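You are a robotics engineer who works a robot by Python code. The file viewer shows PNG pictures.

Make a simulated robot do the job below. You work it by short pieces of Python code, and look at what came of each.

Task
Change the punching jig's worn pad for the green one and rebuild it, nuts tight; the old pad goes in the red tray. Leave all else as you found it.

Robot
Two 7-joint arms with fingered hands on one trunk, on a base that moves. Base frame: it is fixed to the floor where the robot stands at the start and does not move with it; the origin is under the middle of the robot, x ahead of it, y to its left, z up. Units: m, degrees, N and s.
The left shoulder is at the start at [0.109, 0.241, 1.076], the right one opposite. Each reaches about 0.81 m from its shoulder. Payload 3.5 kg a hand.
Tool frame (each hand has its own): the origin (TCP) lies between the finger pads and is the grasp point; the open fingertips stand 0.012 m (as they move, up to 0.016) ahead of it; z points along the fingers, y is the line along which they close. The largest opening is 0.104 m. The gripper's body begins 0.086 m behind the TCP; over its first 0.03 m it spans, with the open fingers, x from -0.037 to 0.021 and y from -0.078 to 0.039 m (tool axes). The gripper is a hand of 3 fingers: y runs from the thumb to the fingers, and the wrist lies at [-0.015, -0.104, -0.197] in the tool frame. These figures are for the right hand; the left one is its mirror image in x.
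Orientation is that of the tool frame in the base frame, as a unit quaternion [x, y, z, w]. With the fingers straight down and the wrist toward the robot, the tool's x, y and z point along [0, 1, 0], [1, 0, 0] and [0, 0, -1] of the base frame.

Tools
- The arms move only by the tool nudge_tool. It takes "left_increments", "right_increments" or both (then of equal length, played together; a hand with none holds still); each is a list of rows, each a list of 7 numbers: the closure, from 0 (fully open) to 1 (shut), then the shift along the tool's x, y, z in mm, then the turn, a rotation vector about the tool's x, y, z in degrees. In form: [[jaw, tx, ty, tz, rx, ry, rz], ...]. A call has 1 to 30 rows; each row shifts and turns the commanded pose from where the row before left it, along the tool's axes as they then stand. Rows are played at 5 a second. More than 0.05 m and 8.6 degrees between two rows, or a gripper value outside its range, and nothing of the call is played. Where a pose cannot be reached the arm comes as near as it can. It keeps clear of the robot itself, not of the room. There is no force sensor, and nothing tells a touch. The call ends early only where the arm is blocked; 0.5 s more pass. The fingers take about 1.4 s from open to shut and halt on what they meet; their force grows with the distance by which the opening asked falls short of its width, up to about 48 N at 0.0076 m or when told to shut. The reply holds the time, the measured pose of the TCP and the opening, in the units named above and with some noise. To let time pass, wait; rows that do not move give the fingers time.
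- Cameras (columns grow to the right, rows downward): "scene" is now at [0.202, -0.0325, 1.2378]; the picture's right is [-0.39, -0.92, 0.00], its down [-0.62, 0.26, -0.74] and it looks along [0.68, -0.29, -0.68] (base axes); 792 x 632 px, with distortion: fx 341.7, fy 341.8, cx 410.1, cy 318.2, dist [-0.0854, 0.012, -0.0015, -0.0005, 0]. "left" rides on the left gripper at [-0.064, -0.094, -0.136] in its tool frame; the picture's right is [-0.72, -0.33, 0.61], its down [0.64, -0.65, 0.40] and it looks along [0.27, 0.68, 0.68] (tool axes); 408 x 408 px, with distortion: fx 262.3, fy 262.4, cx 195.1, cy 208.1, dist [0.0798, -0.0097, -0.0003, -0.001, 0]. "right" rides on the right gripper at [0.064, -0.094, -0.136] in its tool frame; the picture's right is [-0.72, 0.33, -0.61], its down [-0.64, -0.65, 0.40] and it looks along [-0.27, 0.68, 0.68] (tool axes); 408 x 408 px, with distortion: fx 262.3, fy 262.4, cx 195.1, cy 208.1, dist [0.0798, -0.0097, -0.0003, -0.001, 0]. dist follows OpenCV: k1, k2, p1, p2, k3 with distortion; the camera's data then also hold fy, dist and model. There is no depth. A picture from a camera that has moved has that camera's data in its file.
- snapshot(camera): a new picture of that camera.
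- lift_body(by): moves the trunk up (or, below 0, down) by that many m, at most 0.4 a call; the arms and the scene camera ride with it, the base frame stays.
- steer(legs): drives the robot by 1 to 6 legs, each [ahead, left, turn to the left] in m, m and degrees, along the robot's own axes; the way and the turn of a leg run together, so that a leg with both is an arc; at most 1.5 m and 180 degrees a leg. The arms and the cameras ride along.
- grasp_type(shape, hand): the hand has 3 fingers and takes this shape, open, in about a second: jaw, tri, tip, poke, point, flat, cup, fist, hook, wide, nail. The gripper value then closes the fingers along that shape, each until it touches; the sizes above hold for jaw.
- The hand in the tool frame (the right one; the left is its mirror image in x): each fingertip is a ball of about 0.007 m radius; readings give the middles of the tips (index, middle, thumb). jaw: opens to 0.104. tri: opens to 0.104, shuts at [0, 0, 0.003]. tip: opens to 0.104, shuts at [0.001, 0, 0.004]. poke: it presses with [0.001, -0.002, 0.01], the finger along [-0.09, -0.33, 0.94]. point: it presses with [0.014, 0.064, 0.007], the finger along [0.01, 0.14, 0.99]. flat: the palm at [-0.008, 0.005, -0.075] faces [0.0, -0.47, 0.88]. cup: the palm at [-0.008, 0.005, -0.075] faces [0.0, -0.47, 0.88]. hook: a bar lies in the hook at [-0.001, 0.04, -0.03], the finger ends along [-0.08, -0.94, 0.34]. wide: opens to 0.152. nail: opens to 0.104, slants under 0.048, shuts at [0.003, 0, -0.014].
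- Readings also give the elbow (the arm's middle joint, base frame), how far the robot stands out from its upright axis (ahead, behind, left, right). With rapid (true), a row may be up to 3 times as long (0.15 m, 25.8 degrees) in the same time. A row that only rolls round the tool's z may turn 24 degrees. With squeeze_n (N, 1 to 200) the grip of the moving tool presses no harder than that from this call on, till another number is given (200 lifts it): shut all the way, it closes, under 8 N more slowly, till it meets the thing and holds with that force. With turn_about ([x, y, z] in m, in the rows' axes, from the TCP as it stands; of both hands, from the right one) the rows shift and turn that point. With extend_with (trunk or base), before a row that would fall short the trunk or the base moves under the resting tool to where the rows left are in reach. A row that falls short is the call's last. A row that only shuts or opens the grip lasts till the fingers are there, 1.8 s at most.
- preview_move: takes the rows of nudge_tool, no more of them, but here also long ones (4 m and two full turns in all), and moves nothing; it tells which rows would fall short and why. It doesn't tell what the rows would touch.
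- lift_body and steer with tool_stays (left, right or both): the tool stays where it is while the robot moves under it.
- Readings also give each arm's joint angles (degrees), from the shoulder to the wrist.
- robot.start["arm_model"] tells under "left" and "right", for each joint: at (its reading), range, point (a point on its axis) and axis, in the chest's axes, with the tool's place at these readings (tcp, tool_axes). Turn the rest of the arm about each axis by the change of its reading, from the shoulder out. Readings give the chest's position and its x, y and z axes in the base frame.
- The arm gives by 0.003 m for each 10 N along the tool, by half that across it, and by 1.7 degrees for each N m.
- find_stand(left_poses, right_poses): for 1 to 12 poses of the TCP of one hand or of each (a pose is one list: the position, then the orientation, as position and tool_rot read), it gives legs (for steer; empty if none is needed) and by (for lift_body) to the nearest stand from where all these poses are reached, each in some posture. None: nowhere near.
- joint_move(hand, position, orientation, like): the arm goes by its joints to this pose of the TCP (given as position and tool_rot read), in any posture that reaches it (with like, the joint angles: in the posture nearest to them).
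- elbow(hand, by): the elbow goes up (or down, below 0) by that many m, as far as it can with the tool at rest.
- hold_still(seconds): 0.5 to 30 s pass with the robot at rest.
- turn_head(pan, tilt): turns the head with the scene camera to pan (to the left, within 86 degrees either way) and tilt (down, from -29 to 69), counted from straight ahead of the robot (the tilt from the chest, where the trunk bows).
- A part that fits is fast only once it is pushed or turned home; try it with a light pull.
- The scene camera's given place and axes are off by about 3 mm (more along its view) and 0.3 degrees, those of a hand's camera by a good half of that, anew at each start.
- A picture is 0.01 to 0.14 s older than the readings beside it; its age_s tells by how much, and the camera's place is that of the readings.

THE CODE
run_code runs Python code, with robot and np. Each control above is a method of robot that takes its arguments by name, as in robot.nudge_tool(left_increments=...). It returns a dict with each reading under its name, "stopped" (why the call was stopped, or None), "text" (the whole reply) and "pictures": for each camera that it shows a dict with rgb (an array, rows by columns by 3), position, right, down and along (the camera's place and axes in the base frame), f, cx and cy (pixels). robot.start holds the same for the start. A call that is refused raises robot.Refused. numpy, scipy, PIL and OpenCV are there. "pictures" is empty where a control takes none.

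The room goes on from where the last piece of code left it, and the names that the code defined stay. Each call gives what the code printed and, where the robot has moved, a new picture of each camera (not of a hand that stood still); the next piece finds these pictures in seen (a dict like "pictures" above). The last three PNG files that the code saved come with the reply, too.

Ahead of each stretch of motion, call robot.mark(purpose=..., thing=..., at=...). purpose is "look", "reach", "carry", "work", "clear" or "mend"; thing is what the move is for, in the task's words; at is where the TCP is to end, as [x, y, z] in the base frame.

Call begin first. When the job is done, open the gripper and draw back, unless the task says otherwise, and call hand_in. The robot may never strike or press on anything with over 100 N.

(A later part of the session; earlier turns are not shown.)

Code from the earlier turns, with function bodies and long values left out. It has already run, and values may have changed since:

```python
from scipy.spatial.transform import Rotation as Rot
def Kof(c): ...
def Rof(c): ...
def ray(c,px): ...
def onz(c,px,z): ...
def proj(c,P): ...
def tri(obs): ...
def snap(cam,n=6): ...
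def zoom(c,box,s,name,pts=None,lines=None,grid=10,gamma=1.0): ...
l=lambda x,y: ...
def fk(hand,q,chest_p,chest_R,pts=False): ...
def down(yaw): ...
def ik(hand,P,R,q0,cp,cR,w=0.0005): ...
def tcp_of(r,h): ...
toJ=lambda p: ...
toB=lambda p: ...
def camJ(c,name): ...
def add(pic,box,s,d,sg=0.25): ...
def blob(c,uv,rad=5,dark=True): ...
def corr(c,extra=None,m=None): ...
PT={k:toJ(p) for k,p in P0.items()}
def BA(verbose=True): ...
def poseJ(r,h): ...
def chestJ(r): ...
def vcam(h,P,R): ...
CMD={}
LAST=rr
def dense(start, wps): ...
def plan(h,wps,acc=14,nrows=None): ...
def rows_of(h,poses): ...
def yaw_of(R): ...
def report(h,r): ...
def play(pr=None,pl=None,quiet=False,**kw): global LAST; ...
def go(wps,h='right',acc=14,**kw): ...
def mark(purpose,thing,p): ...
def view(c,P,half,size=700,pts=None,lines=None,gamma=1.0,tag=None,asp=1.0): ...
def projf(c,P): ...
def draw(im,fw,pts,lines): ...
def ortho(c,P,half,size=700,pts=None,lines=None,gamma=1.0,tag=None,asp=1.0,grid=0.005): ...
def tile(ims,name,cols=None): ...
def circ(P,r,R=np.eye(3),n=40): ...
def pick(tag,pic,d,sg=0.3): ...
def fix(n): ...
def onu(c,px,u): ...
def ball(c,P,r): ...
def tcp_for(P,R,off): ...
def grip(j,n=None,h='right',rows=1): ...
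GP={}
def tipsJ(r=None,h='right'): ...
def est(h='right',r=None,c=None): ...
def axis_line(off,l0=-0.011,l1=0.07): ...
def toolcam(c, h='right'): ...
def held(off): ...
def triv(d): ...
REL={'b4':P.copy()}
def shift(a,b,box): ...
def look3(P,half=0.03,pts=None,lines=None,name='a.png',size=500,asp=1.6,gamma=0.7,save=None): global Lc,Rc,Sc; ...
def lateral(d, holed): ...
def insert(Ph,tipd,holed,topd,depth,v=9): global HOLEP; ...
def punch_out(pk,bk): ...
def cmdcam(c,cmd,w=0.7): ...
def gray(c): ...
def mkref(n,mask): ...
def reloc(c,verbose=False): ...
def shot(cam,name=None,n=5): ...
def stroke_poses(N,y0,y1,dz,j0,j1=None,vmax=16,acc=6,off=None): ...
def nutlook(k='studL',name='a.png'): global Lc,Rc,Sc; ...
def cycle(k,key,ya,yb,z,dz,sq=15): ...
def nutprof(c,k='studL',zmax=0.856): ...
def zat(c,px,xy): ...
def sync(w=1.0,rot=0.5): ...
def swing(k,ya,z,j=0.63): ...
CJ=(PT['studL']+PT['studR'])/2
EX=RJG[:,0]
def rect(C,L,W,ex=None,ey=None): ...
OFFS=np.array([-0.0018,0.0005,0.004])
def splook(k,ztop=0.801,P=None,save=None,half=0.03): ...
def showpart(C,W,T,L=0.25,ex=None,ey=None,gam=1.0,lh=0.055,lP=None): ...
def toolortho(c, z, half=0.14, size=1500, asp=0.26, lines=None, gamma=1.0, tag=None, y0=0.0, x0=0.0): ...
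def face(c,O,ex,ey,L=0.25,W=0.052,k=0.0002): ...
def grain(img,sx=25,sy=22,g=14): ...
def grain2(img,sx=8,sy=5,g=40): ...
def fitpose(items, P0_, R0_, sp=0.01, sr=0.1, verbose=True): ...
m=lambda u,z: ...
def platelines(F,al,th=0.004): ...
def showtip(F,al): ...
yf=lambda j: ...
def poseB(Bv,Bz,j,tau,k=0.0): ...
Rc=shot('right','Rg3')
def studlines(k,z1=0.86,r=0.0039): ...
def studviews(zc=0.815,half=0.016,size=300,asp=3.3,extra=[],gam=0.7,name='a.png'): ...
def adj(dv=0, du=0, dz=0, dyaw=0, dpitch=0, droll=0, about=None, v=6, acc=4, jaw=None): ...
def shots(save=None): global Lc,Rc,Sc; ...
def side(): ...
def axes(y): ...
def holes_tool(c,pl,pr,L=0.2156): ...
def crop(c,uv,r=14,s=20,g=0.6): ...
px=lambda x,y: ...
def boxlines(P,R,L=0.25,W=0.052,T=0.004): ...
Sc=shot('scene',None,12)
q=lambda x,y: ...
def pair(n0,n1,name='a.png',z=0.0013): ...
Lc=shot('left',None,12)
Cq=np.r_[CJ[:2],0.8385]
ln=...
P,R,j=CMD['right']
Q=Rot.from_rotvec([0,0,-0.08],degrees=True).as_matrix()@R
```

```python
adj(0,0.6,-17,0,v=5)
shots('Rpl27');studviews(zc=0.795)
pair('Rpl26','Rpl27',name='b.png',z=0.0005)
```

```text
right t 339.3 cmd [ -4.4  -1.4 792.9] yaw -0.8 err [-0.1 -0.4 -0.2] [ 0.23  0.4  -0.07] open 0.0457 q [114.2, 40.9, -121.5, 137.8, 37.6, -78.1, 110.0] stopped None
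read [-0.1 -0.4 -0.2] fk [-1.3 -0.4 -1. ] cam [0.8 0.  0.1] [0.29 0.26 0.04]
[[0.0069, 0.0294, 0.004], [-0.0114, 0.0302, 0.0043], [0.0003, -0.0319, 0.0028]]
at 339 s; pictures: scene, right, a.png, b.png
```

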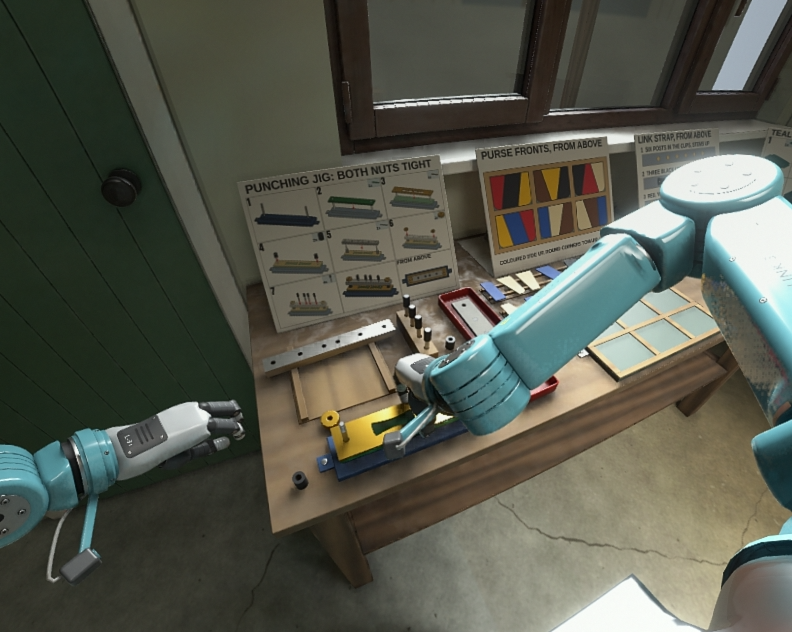

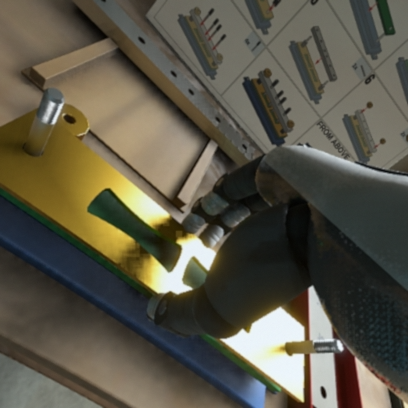

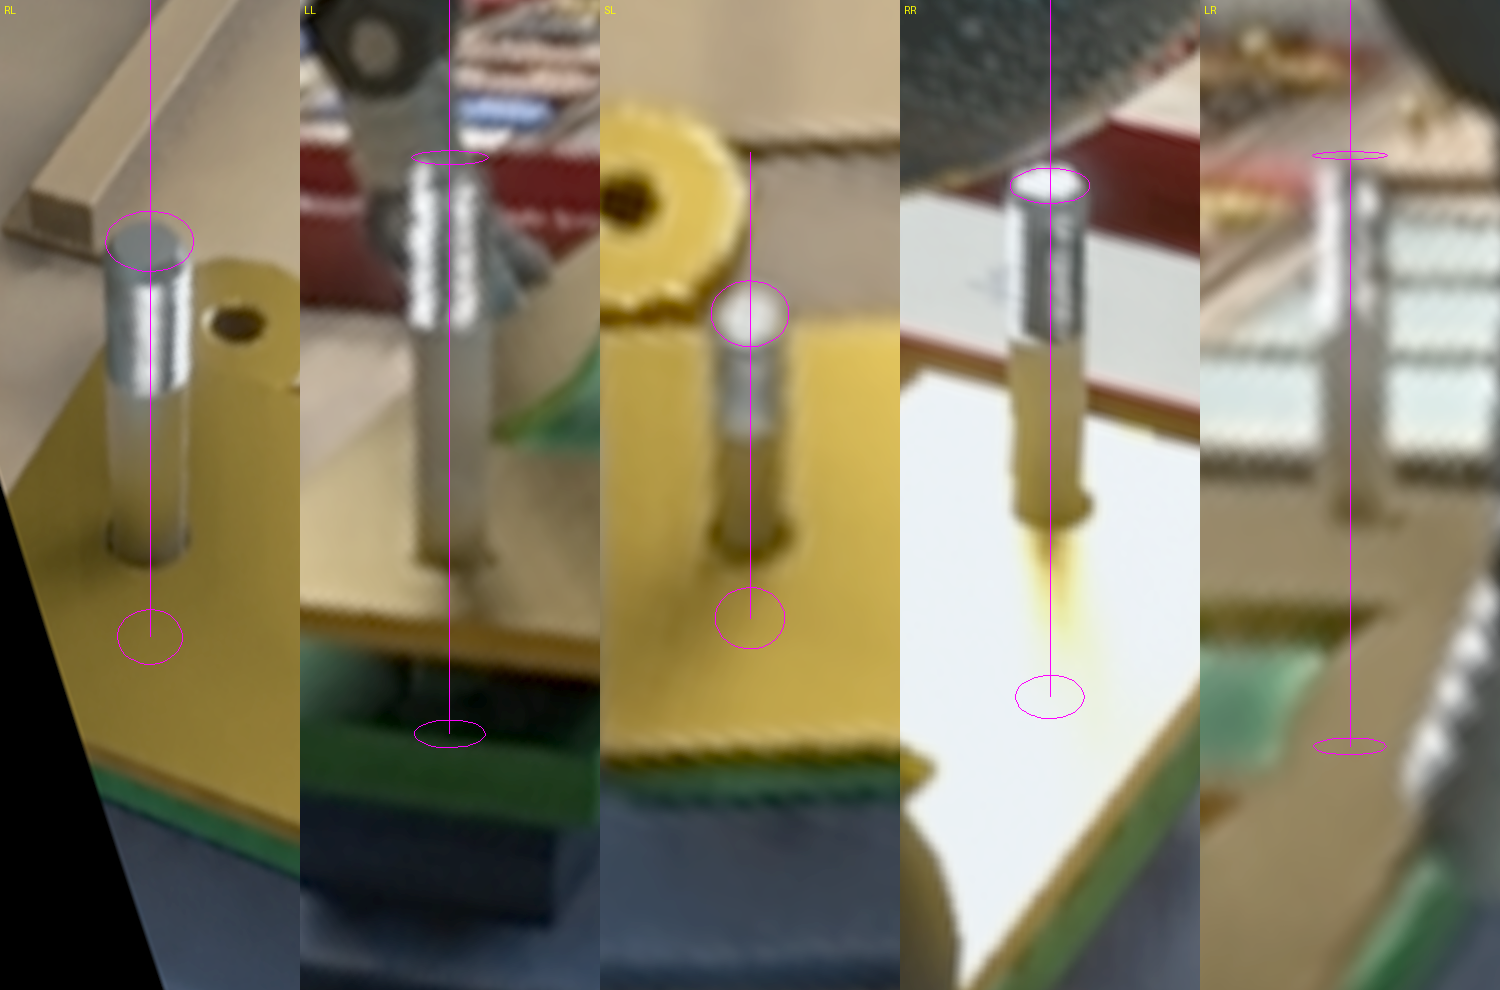

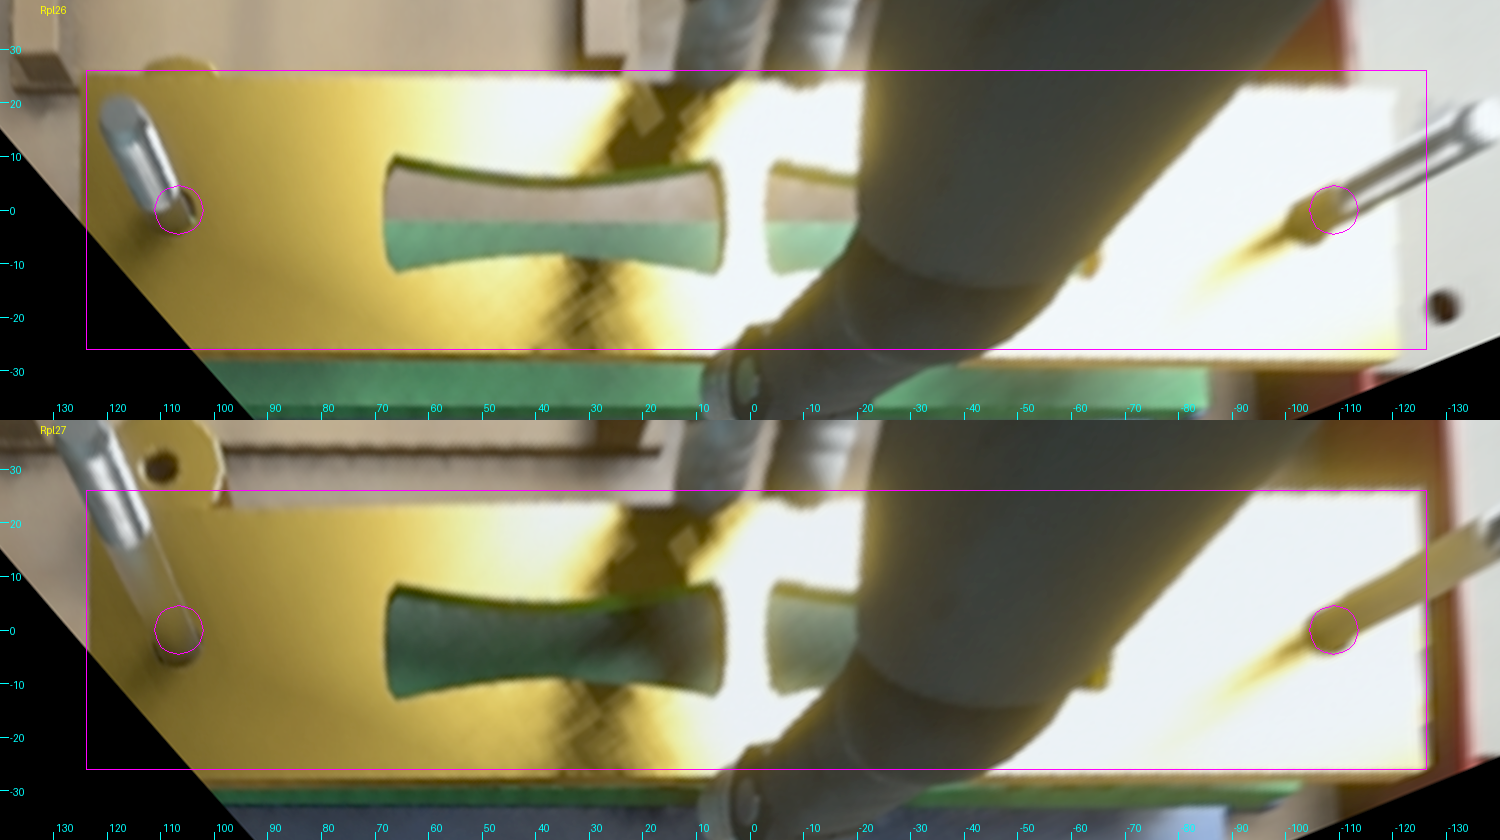

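```python
adj(0.45,-0.15,-12.6,0.1,v=4)
shots('Rpl28');studviews(zc=0.785)
```

```text
right t 340.6 cmd [ -3.9  -1.6 780.3] yaw -0.7 err [ 0.5 -0.  -0.2] [ 0.23  0.4  -0.17] open 0.0457 q [112.2, 40.6, -122.2, 136.7, 35.3, -77.8, 110.5] stopped None
read [ 0.5 -0.  -0.2] fk [-0.7 -0.7 -0.4] cam [ 1.5 -0.6  1.9] [ 0.4   0.26 -0.11]
[[0.0069, 0.0294, 0.004], [-0.0114, 0.0302, 0.0043], [0.0003, -0.0319, 0.0028]]
at 341 s; pictures: scene, right, a.png
```

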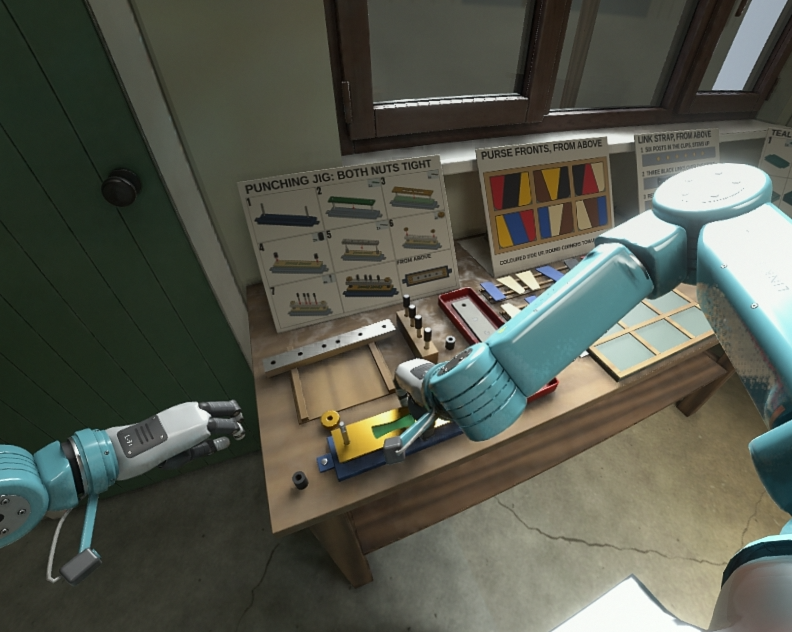

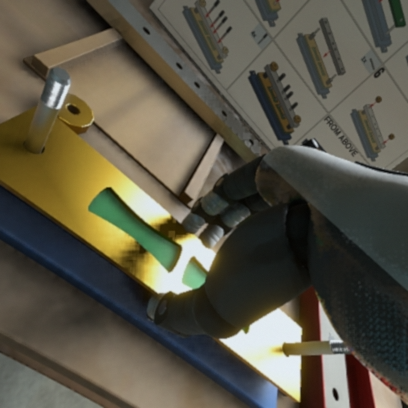

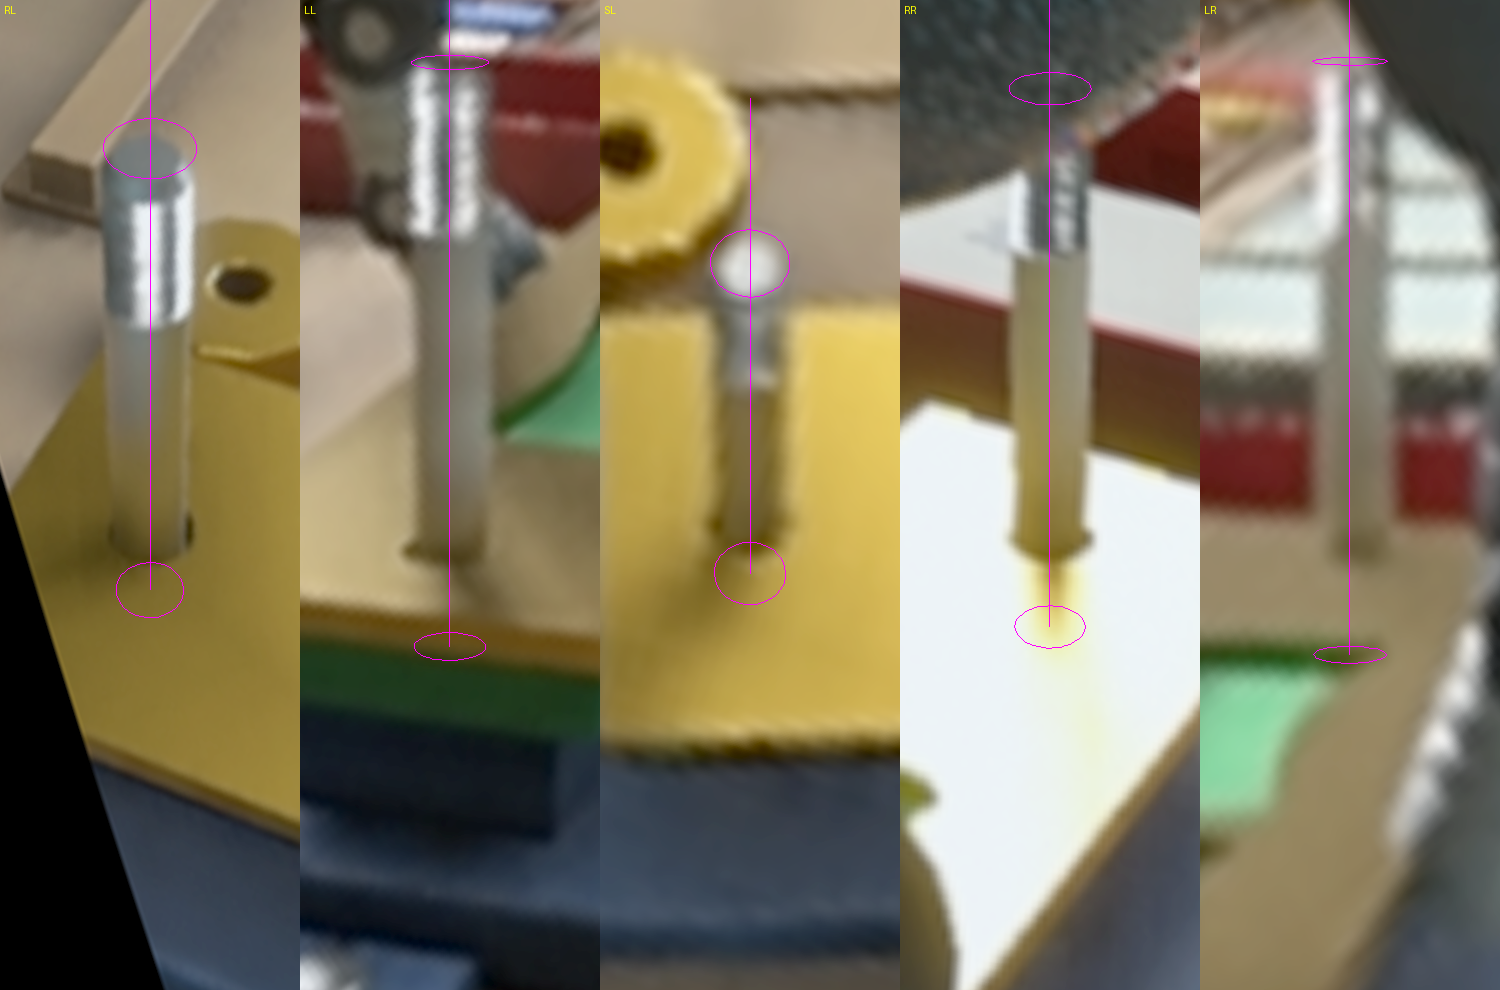

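```python
P,R,_=CMD['right']
mark('clear','yellow plate',P+[0,0,0.06])
grip(0.42)
print(REL['spL'],REL['spR'],OFFS,GP['spL'])
SL_=np.array([-0.0192,0.1831,0.7622]);R0y=down(0)
G=np.array([-0.0205,0.1848,0.758])
mark('reach','left spacer',G)
go([dict(p=P+[0,0.003,0.03],jaw=0.42,v=30,r=0.015),dict(p=np.array([-0.006,0.06,0.853]),R=R0y,jaw=0.5,v=40,r=0.025),dict(p=np.array([-0.018,0.170,0.853]),jaw=0.68,v=40,r=0.025),dict(p=G+[0,0,0.05],jaw=0.7,v=30,r=0.01),dict(p=G+[0,0,0.022],jaw=0.7,v=14)],acc=10)
def splook2(C,save=None,half=0.03):
    C=np.array(C);look3(C-[0,0,0.005],half=half,lines=[circ(C,0.009),circ(C,0.0044),circ(C-[0,0,0.022],0.009)],asp=1.4,save=save);est(c=Rc['raw'])
splook2(SL_,'RspL2')
Cq=np.r_[CJ[:2],0.7783]
ln=[rect(Cq,0.25,0.052),rect(Cq-[0,0,0.004],0.25,0.052)]
tile([view(Lc,Cq+0.11*EX,0.035,750,lines=ln,asp=0.6,gamma=0.7),view(Lc,Cq-0.11*EX,0.035,750,lines=ln,asp=0.6,gamma=0.7),view(Sc,Cq-0.11*EX,0.035,750,lines=ln,asp=0.6,gamma=0.7),view(Rc,Cq+0.11*EX,0.035,750,lines=ln,asp=0.6,gamma=0.7)],'c.png',2)
```

```text
right t 341.9 cmd [ -3.9  -1.6 780.3] yaw -0.7 err [ 0.5 -0.1 -0.2] [ 0.25  0.24 -0.16] open 0.06 q [112.2, 40.6, -122.2, 136.7, 35.2, -77.8, 110.5] stopped None
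tips [[0.0059, 0.0371, 0.0031], [-0.011, 0.0372, 0.0047], [0.0, -0.0389, 0.0031]]
[-0.0205  0.1848  0.758 ] [ 0.1345 -0.1332  0.757 ] [-0.0018  0.0005  0.004 ] [-0.0033  0.1086  0.7955]
right t 345.0 cmd [-20.5 184.8 780. ] yaw -0.0 err [-0.5 -0.9  0.8] [-0.16 -0.02  0.15] open 0.0316 q [108.6, 2.3, -113.1, 115.7, 50.0, -85.4, 121.9] stopped None
[[0.0056, 0.0231, 0.004], [-0.0119, 0.0221, 0.0037], [-0.0002, -0.0229, 0.0028]]
read [-0.5 -0.9  0.8] fk [ 0.2 -0.2 -0.1] cam [ 0.  -1.1 -0.1] [0.09 0.01 0.1 ]
at 345 s; pictures: scene, right, a.png, c.png
```

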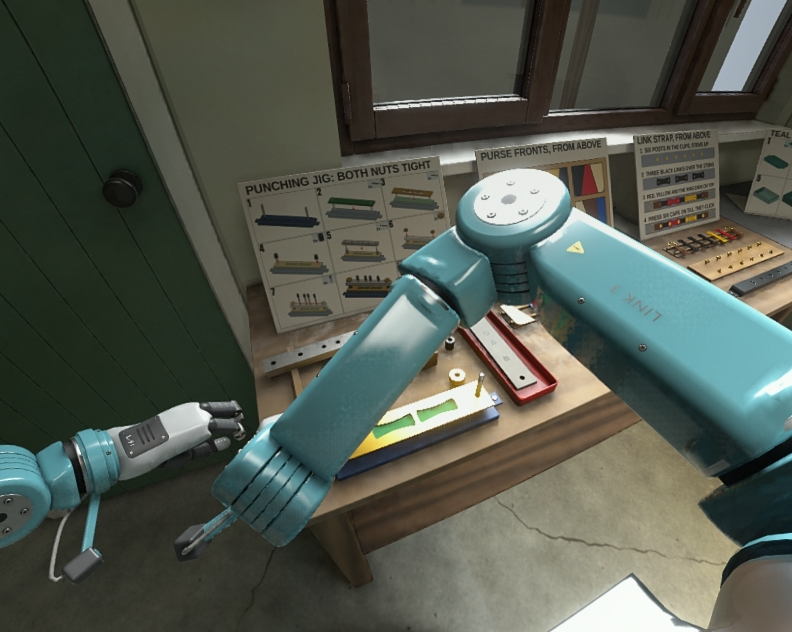

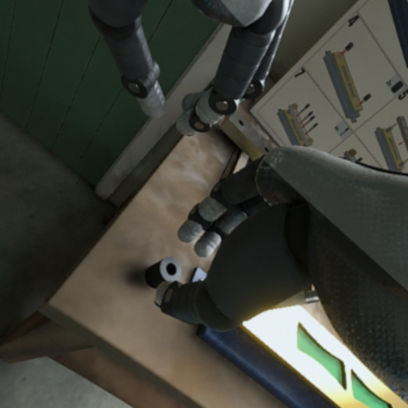

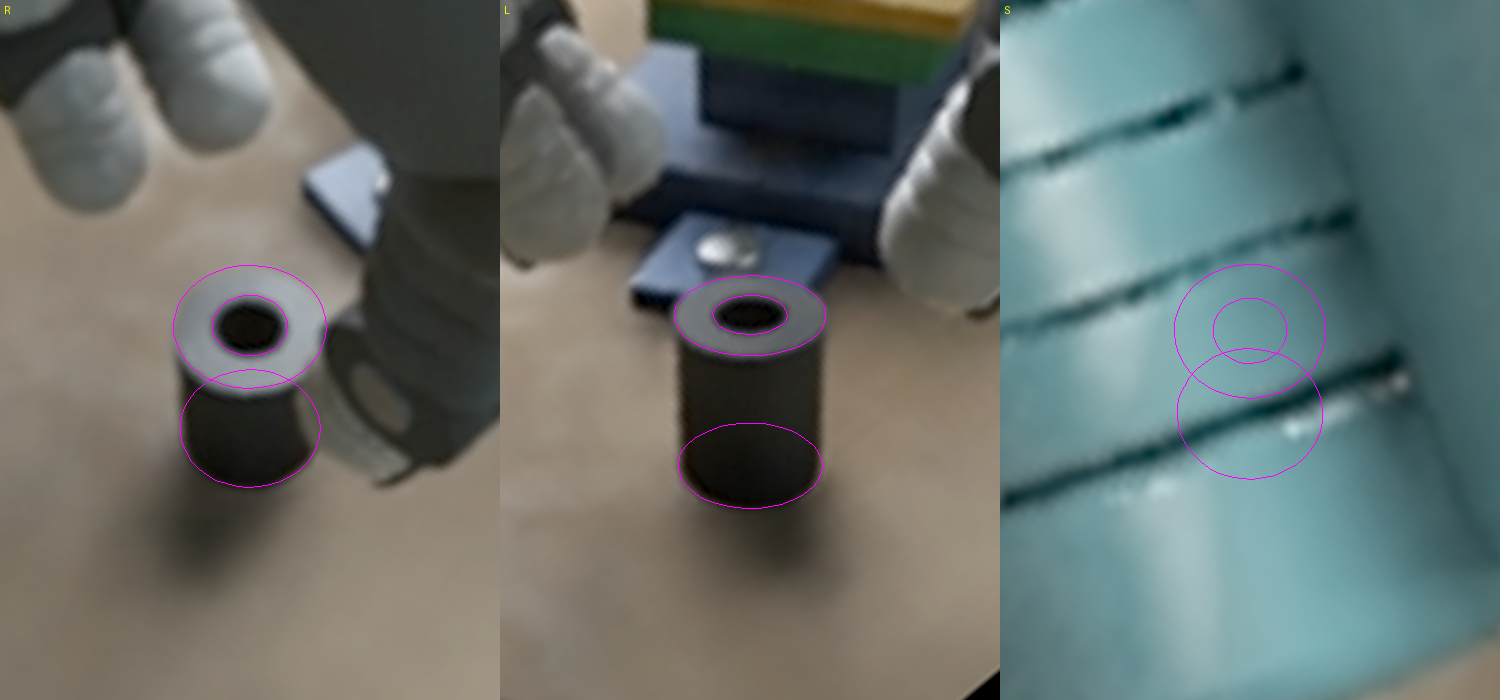

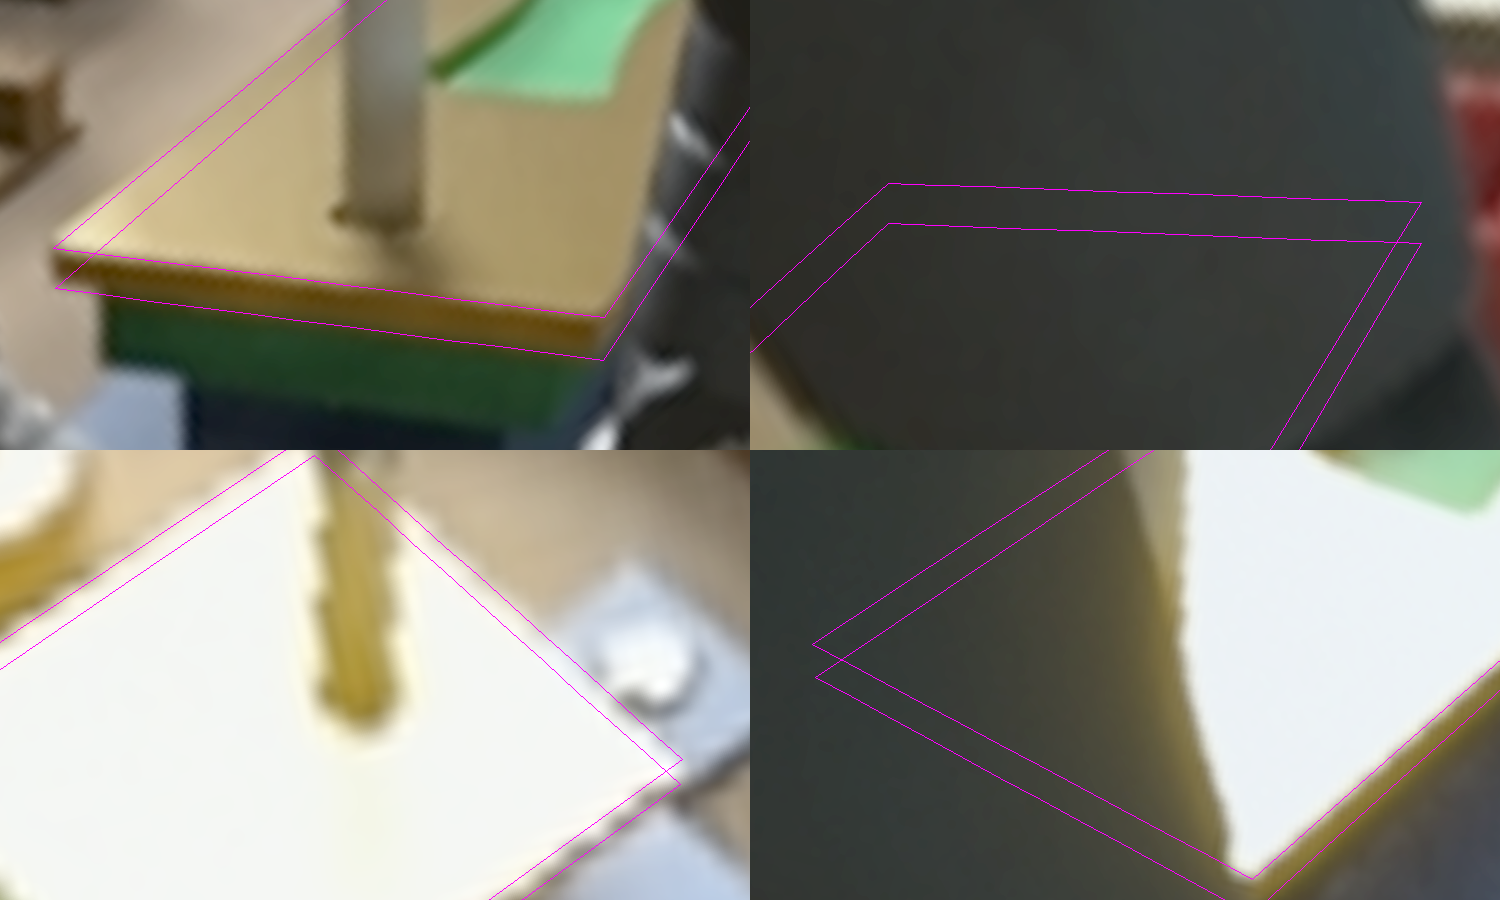

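```python
G=tcp_for([-0.0192,0.1831,0.754],R0y,OFFS)
go([dict(p=G,jaw=0.74,v=12)],acc=7)
grip(1.0,10,rows=2)
c=shot('right','RspL3')
T=tcp_for(np.r_[PT['studL'][:2],0.852],R0y,OFFS)
mark('carry','left spacer',T-[0,0,0.06])
if LAST['right_opening']>0.007:
    go([dict(p=G+[0,0,0.075],v=30,r=0.02),dict(p=np.r_[(G+T)[:2]/2,0.866],v=30,r=0.02),dict(p=T+[0,0,0.008],v=20,r=0.005),dict(p=T,v=8)],acc=9)
def spviews(k,C,save=None,r=0.009,h=0.022,zc=0.838,half=0.02,asp=2.0,ri=0.0044):
    shots(save);C=np.array(C)
    ln=[circ(C,r),circ(C,ri),circ(C-[0,0,h],r)]+studlines(k,0.87)
    tile([view(c,np.r_[PT[k][:2],zc],half,500,asp=asp,lines=ln,gamma=0.6,tag=t) for c,t in((Rc,'R'),(Lc,'L'),(Sc,'S'))],'a.png')
spviews('studL',np.r_[PT['studL'][:2],0.8603],'RspL4')
```

```text
right t 346.3 cmd [-19.7 184.9 758. ] yaw -0.0 err [0.7 0.2 0.3] [-0.16 -0.02  0.15] open 0.0264 q [105.7, 1.7, -115.3, 113.7, 46.9, -84.4, 122.4] stopped None
right t 347.8 cmd [-19.7 184.9 758. ] yaw -0.0 err [0.8 0.  0.5] [0.   0.   0.15] open 0.0104 q [105.8, 1.7, -115.3, 113.8, 46.9, -84.4, 122.4] stopped None
tips [[0.006, 0.0104, 0.0038], [-0.0114, 0.0108, 0.0032], [-0.0001, -0.0138, 0.003]]
right t 350.3 cmd [ -3.6 108.2 856. ] yaw -0.0 err [-0.2 -0.4  0.5] [-0.16 -0.02  0.15] open 0.0106 q [118.4, 20.4, -107.5, 128.5, 57.1, -84.9, 112.9] stopped None
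read [-0.2 -0.4  0.5] fk [-1.2  1.1 -1.2] cam [-1.  -0.1  0.2] [-0.04  0.02  0.12]
[[0.0068, 0.0112, 0.0037], [-0.0106, 0.0099, 0.0042], [0.0002, -0.0125, 0.0016]]
at 350 s; pictures: scene, right, a.png
```

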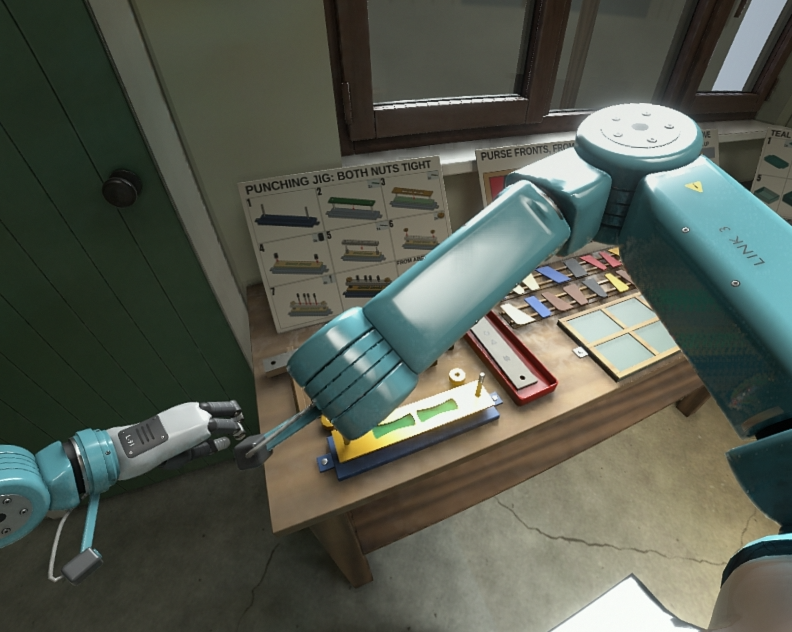

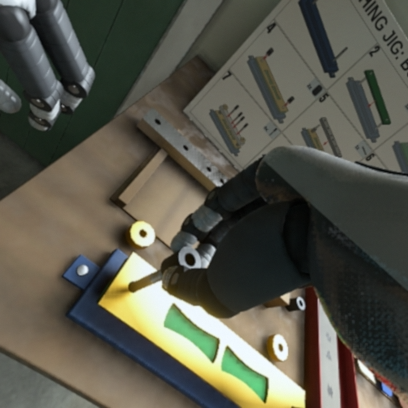

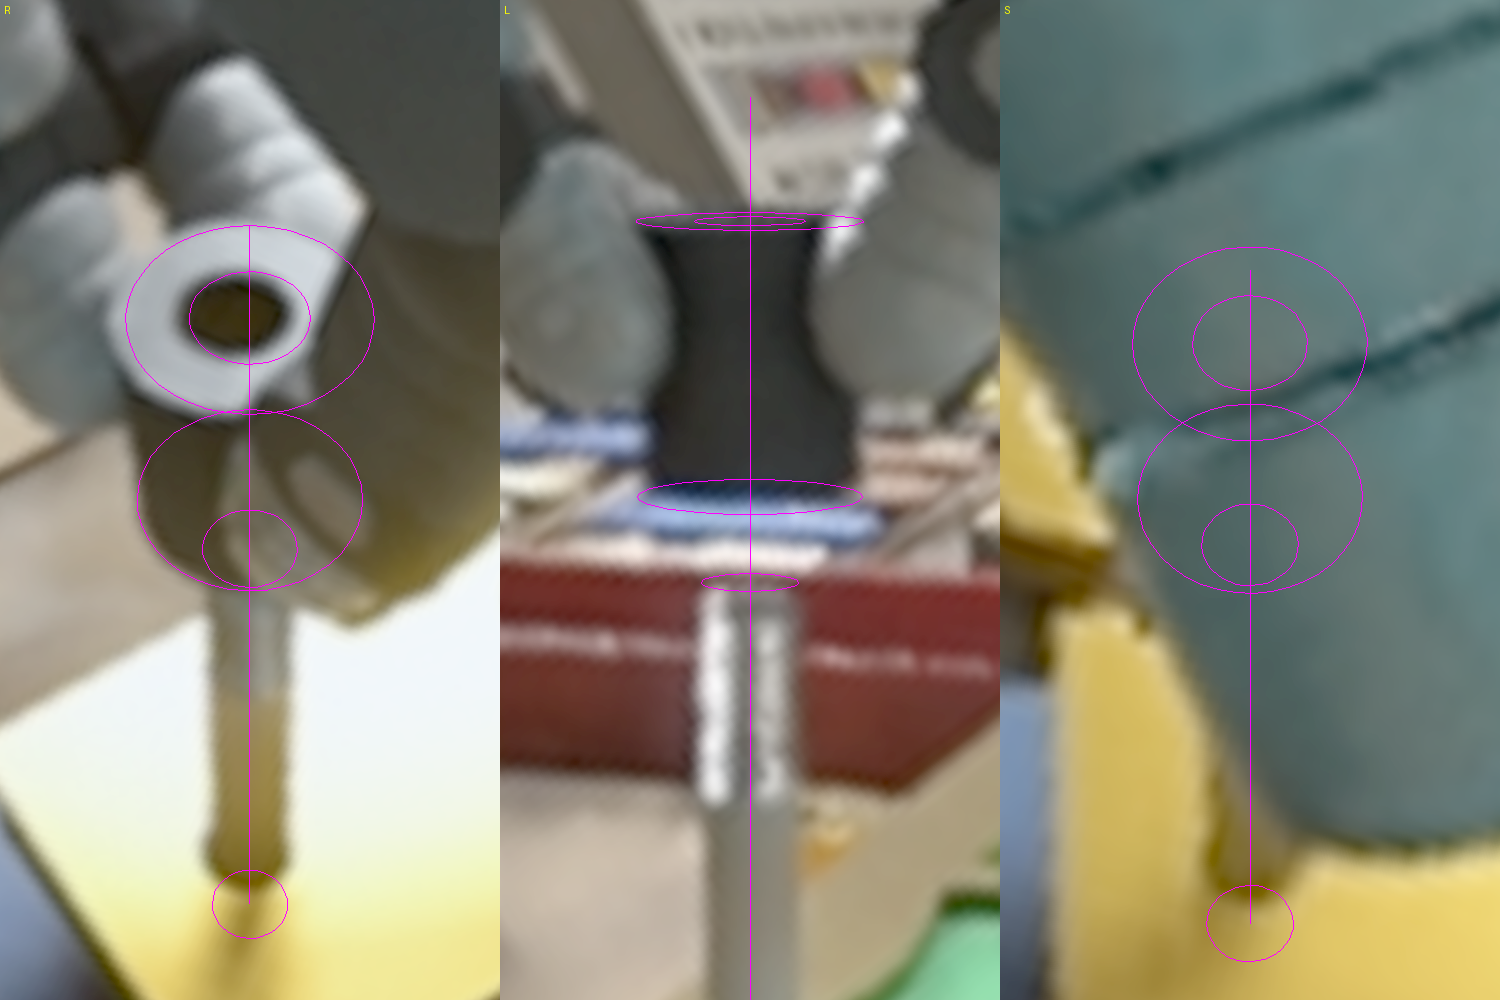

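```python
B=np.r_[PT['studL'][:2],0.8385]
adj(0.5,-0.9,-5,droll=-2.8,about=B)
spviews('studL',np.r_[PT['studL'][:2],0.8553],'RspL5')
```

```text
right t 351.2 cmd [ -4.  107.3 851. ] yaw -0.0 err [-0.3 -0.3  0.1] [ 0.2  -0.03  0.07] open 0.0106 q [117.6, 19.8, -109.0, 130.2, 52.9, -86.5, 115.9] stopped None
read [-0.3 -0.3  0.1] fk [-1.2  1.2 -1.8] cam [-0.6  0.1  1.5] [0.09 0.02 0.02]
[[0.0068, 0.0112, 0.0037], [-0.0106, 0.0099, 0.0042], [0.0002, -0.0125, 0.0016]]
at 351 s; pictures: scene, right, a.png
```

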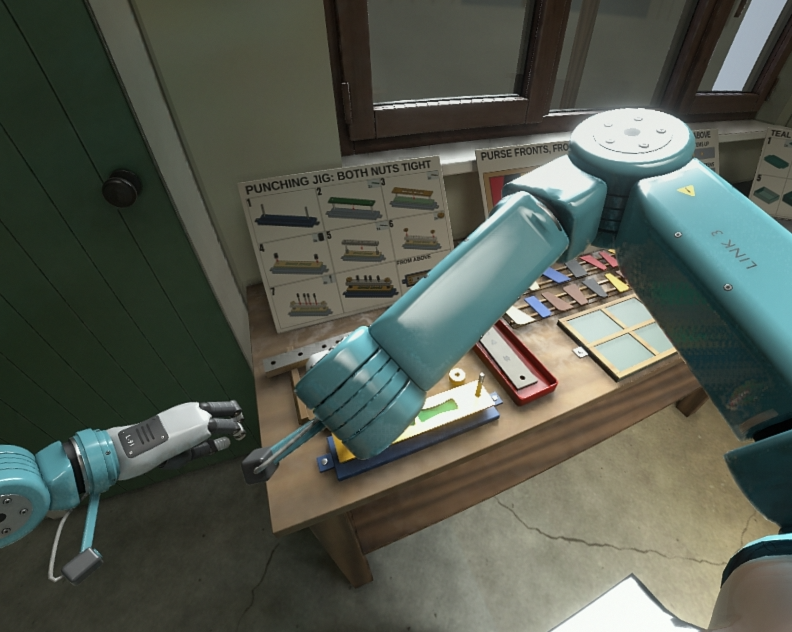

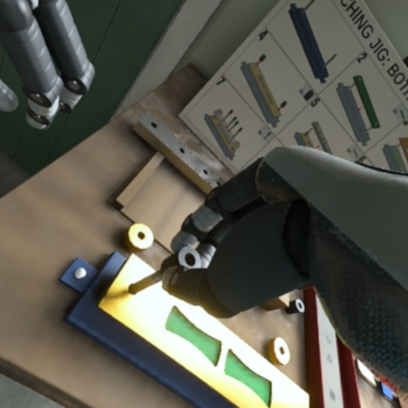

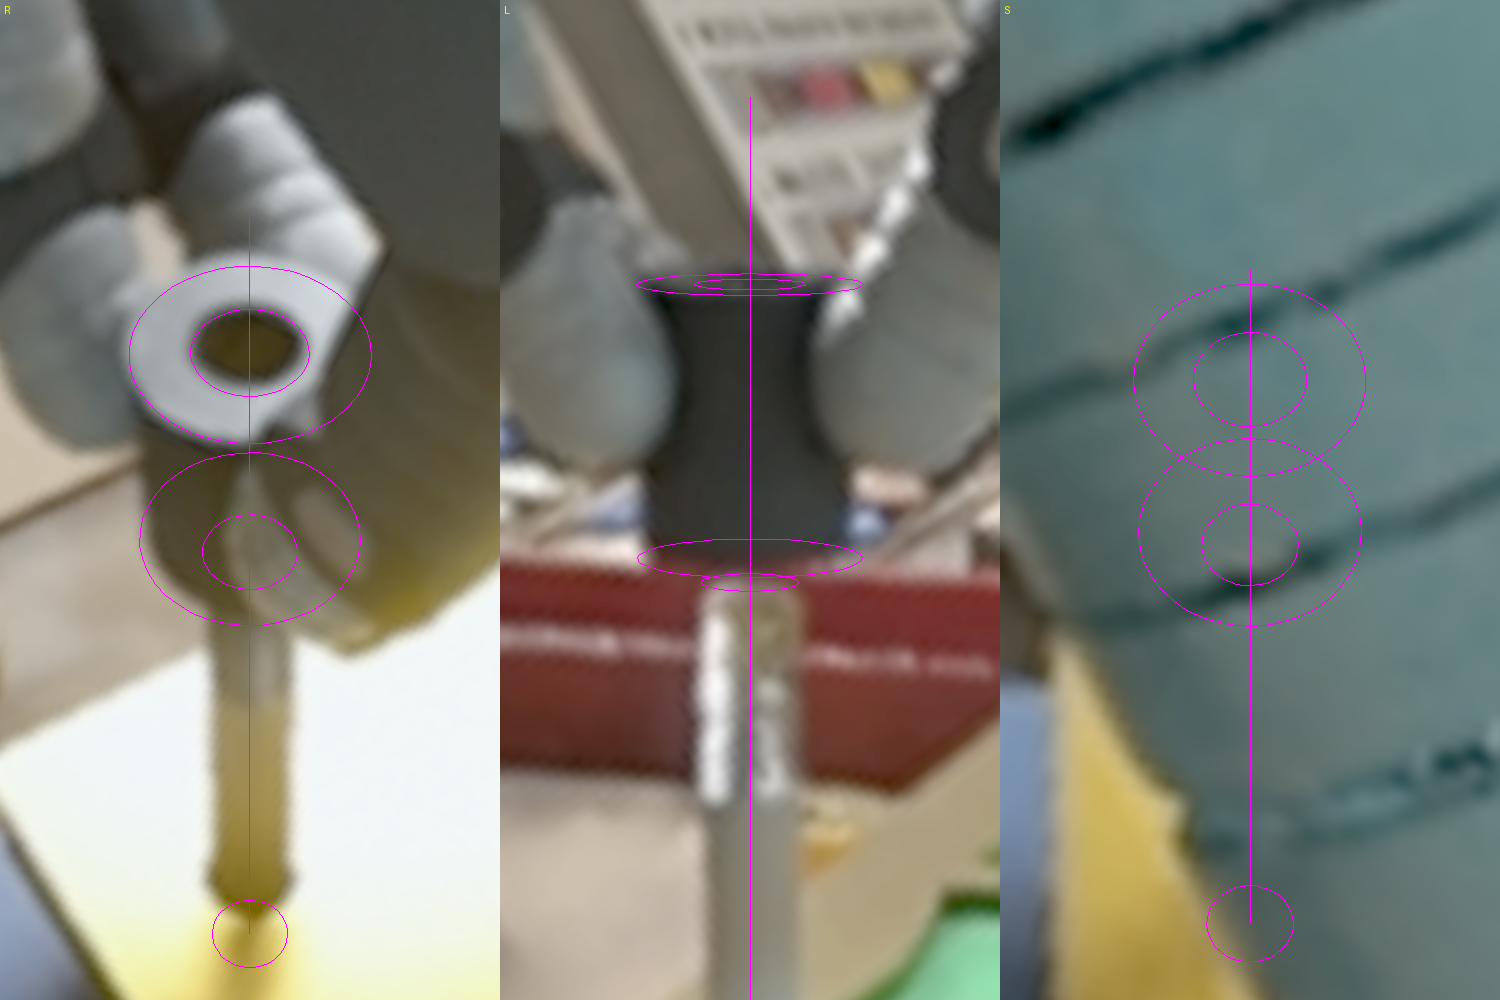

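```python
adj(-0.3,0,-13,v=4)
spviews('studL',np.r_[PT['studL'][:2],0.8423],'RspL6',zc=0.828)
```

```text
right t 352.4 cmd [ -4.3 107.3 838. ] yaw -0.0 err [0.6 0.6 0.7] [ 0.2  -0.03  0.07] open 0.0105 q [116.0, 19.5, -110.2, 129.8, 50.6, -86.3, 116.6] stopped None
read [0.6 0.6 0.7] fk [-0.2  1.4 -0.4] cam [0.6 0.  1. ] [0.19 0.06 0.05]
[[0.0068, 0.0112, 0.0037], [-0.0106, 0.0099, 0.0042], [0.0002, -0.0125, 0.0016]]
at 352 s; pictures: scene, right, a.png
```

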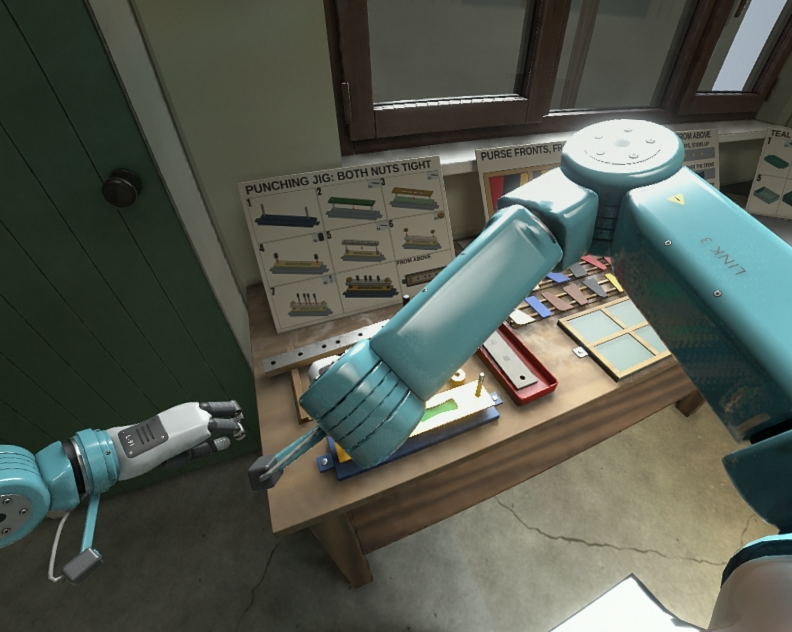

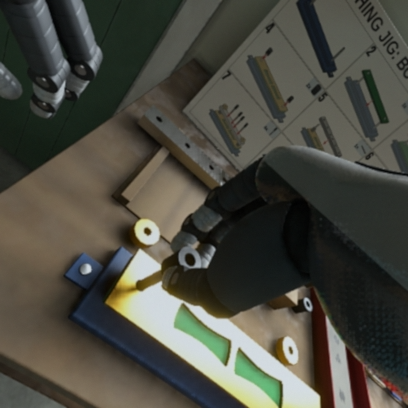

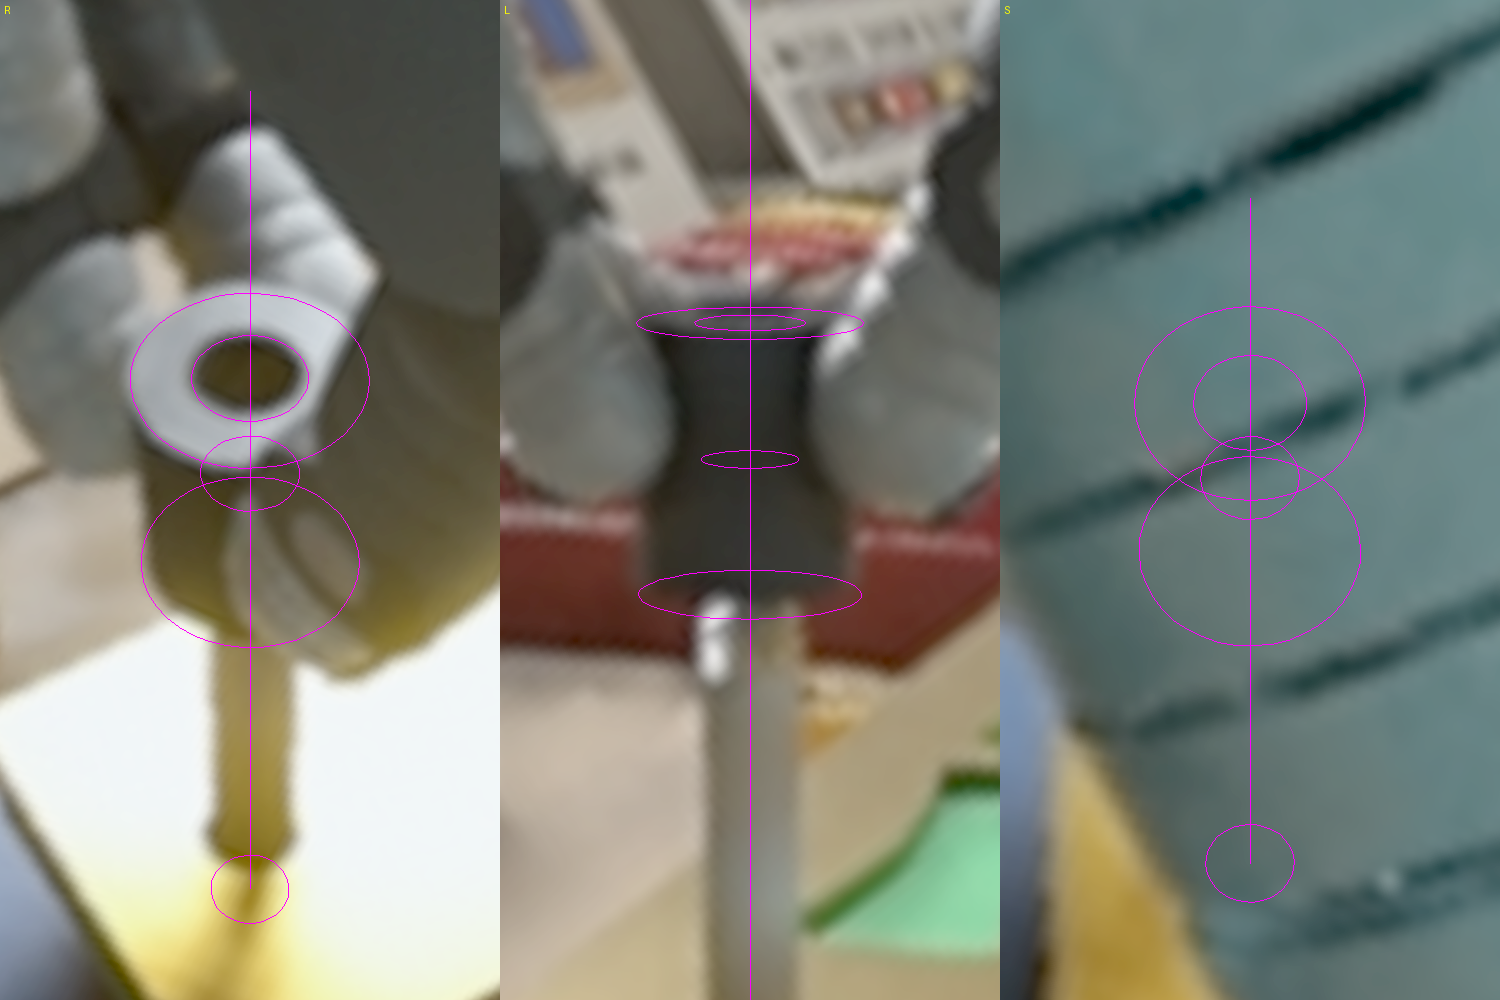

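```python
adj(0,0,-42.3,v=12,acc=6)
Lc=shot('left');C=np.r_[PT['studL'][:2],0.8003]
im0=view(Lc,C,0.03,500,asp=1.4,lines=[circ(C,0.009),circ(C-[0,0,0.022],0.009)],gamma=0.6)
P,R,_=CMD['right']
mark('clear','left spacer',P+[0,0,0.057])
grip(0.72)
G=np.array([0.1345,-0.1332,0.758])
mark('reach','right spacer',G)
go([dict(p=P+[0,0,0.062],jaw=0.72,v=30,r=0.012),dict(p=G+[-0.005,0.005,0.097],R=R0y,jaw=0.7,v=45,r=0.02),dict(p=G+[0,0,0.05],v=30,r=0.01),dict(p=G+[0,0,0.022],jaw=0.7,v=14)],acc=11)
splook2([0.135,-0.135,0.7622],'RspR3')
tile([im0,view(Lc,C,0.03,500,asp=1.4,lines=[circ(C,0.009),circ(C-[0,0,0.022],0.009)],gamma=0.6)],'b.png')
```

```text
right t 354.0 cmd [ -4.3 107.3 795.7] yaw -0.0 err [-0.2  0.2  0.7] [ 0.2  -0.03  0.07] open 0.0103 q [110.8, 17.8, -115.3, 127.7, 43.2, -85.1, 119.4] stopped None
right t 355.3 cmd [ -4.3 107.3 795.7] yaw -0.0 err [-0.3  0.2  0.8] [ 0.2  -0.03  0.07] open 0.029 q [110.8, 17.8, -115.3, 127.7, 43.2, -85.1, 119.4] stopped None
tips [[0.0067, 0.0209, 0.0043], [-0.0109, 0.0206, 0.0026], [-0.0003, -0.0224, 0.0032]]
right t 358.7 cmd [ 134.5 -133.2  780. ] yaw 0.0 err [-0.7  0.4 -1.4] [ 0.16  0.02 -0.17] open 0.0319 q [114.2, 54.7, -121.9, 105.8, 50.0, -46.8, 72.6] stopped None
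[[0.0069, 0.0223, 0.005], [-0.0107, 0.0228, 0.0025], [0.001, -0.0234, 0.0024]]
read [-0.7  0.4 -1.4] fk [-0.7 -0.  -1. ] cam [1.2 0.3 1.4] [ 0.24 -0.07 -0.17]
at 359 s; pictures: scene, right, a.png, b.png
```

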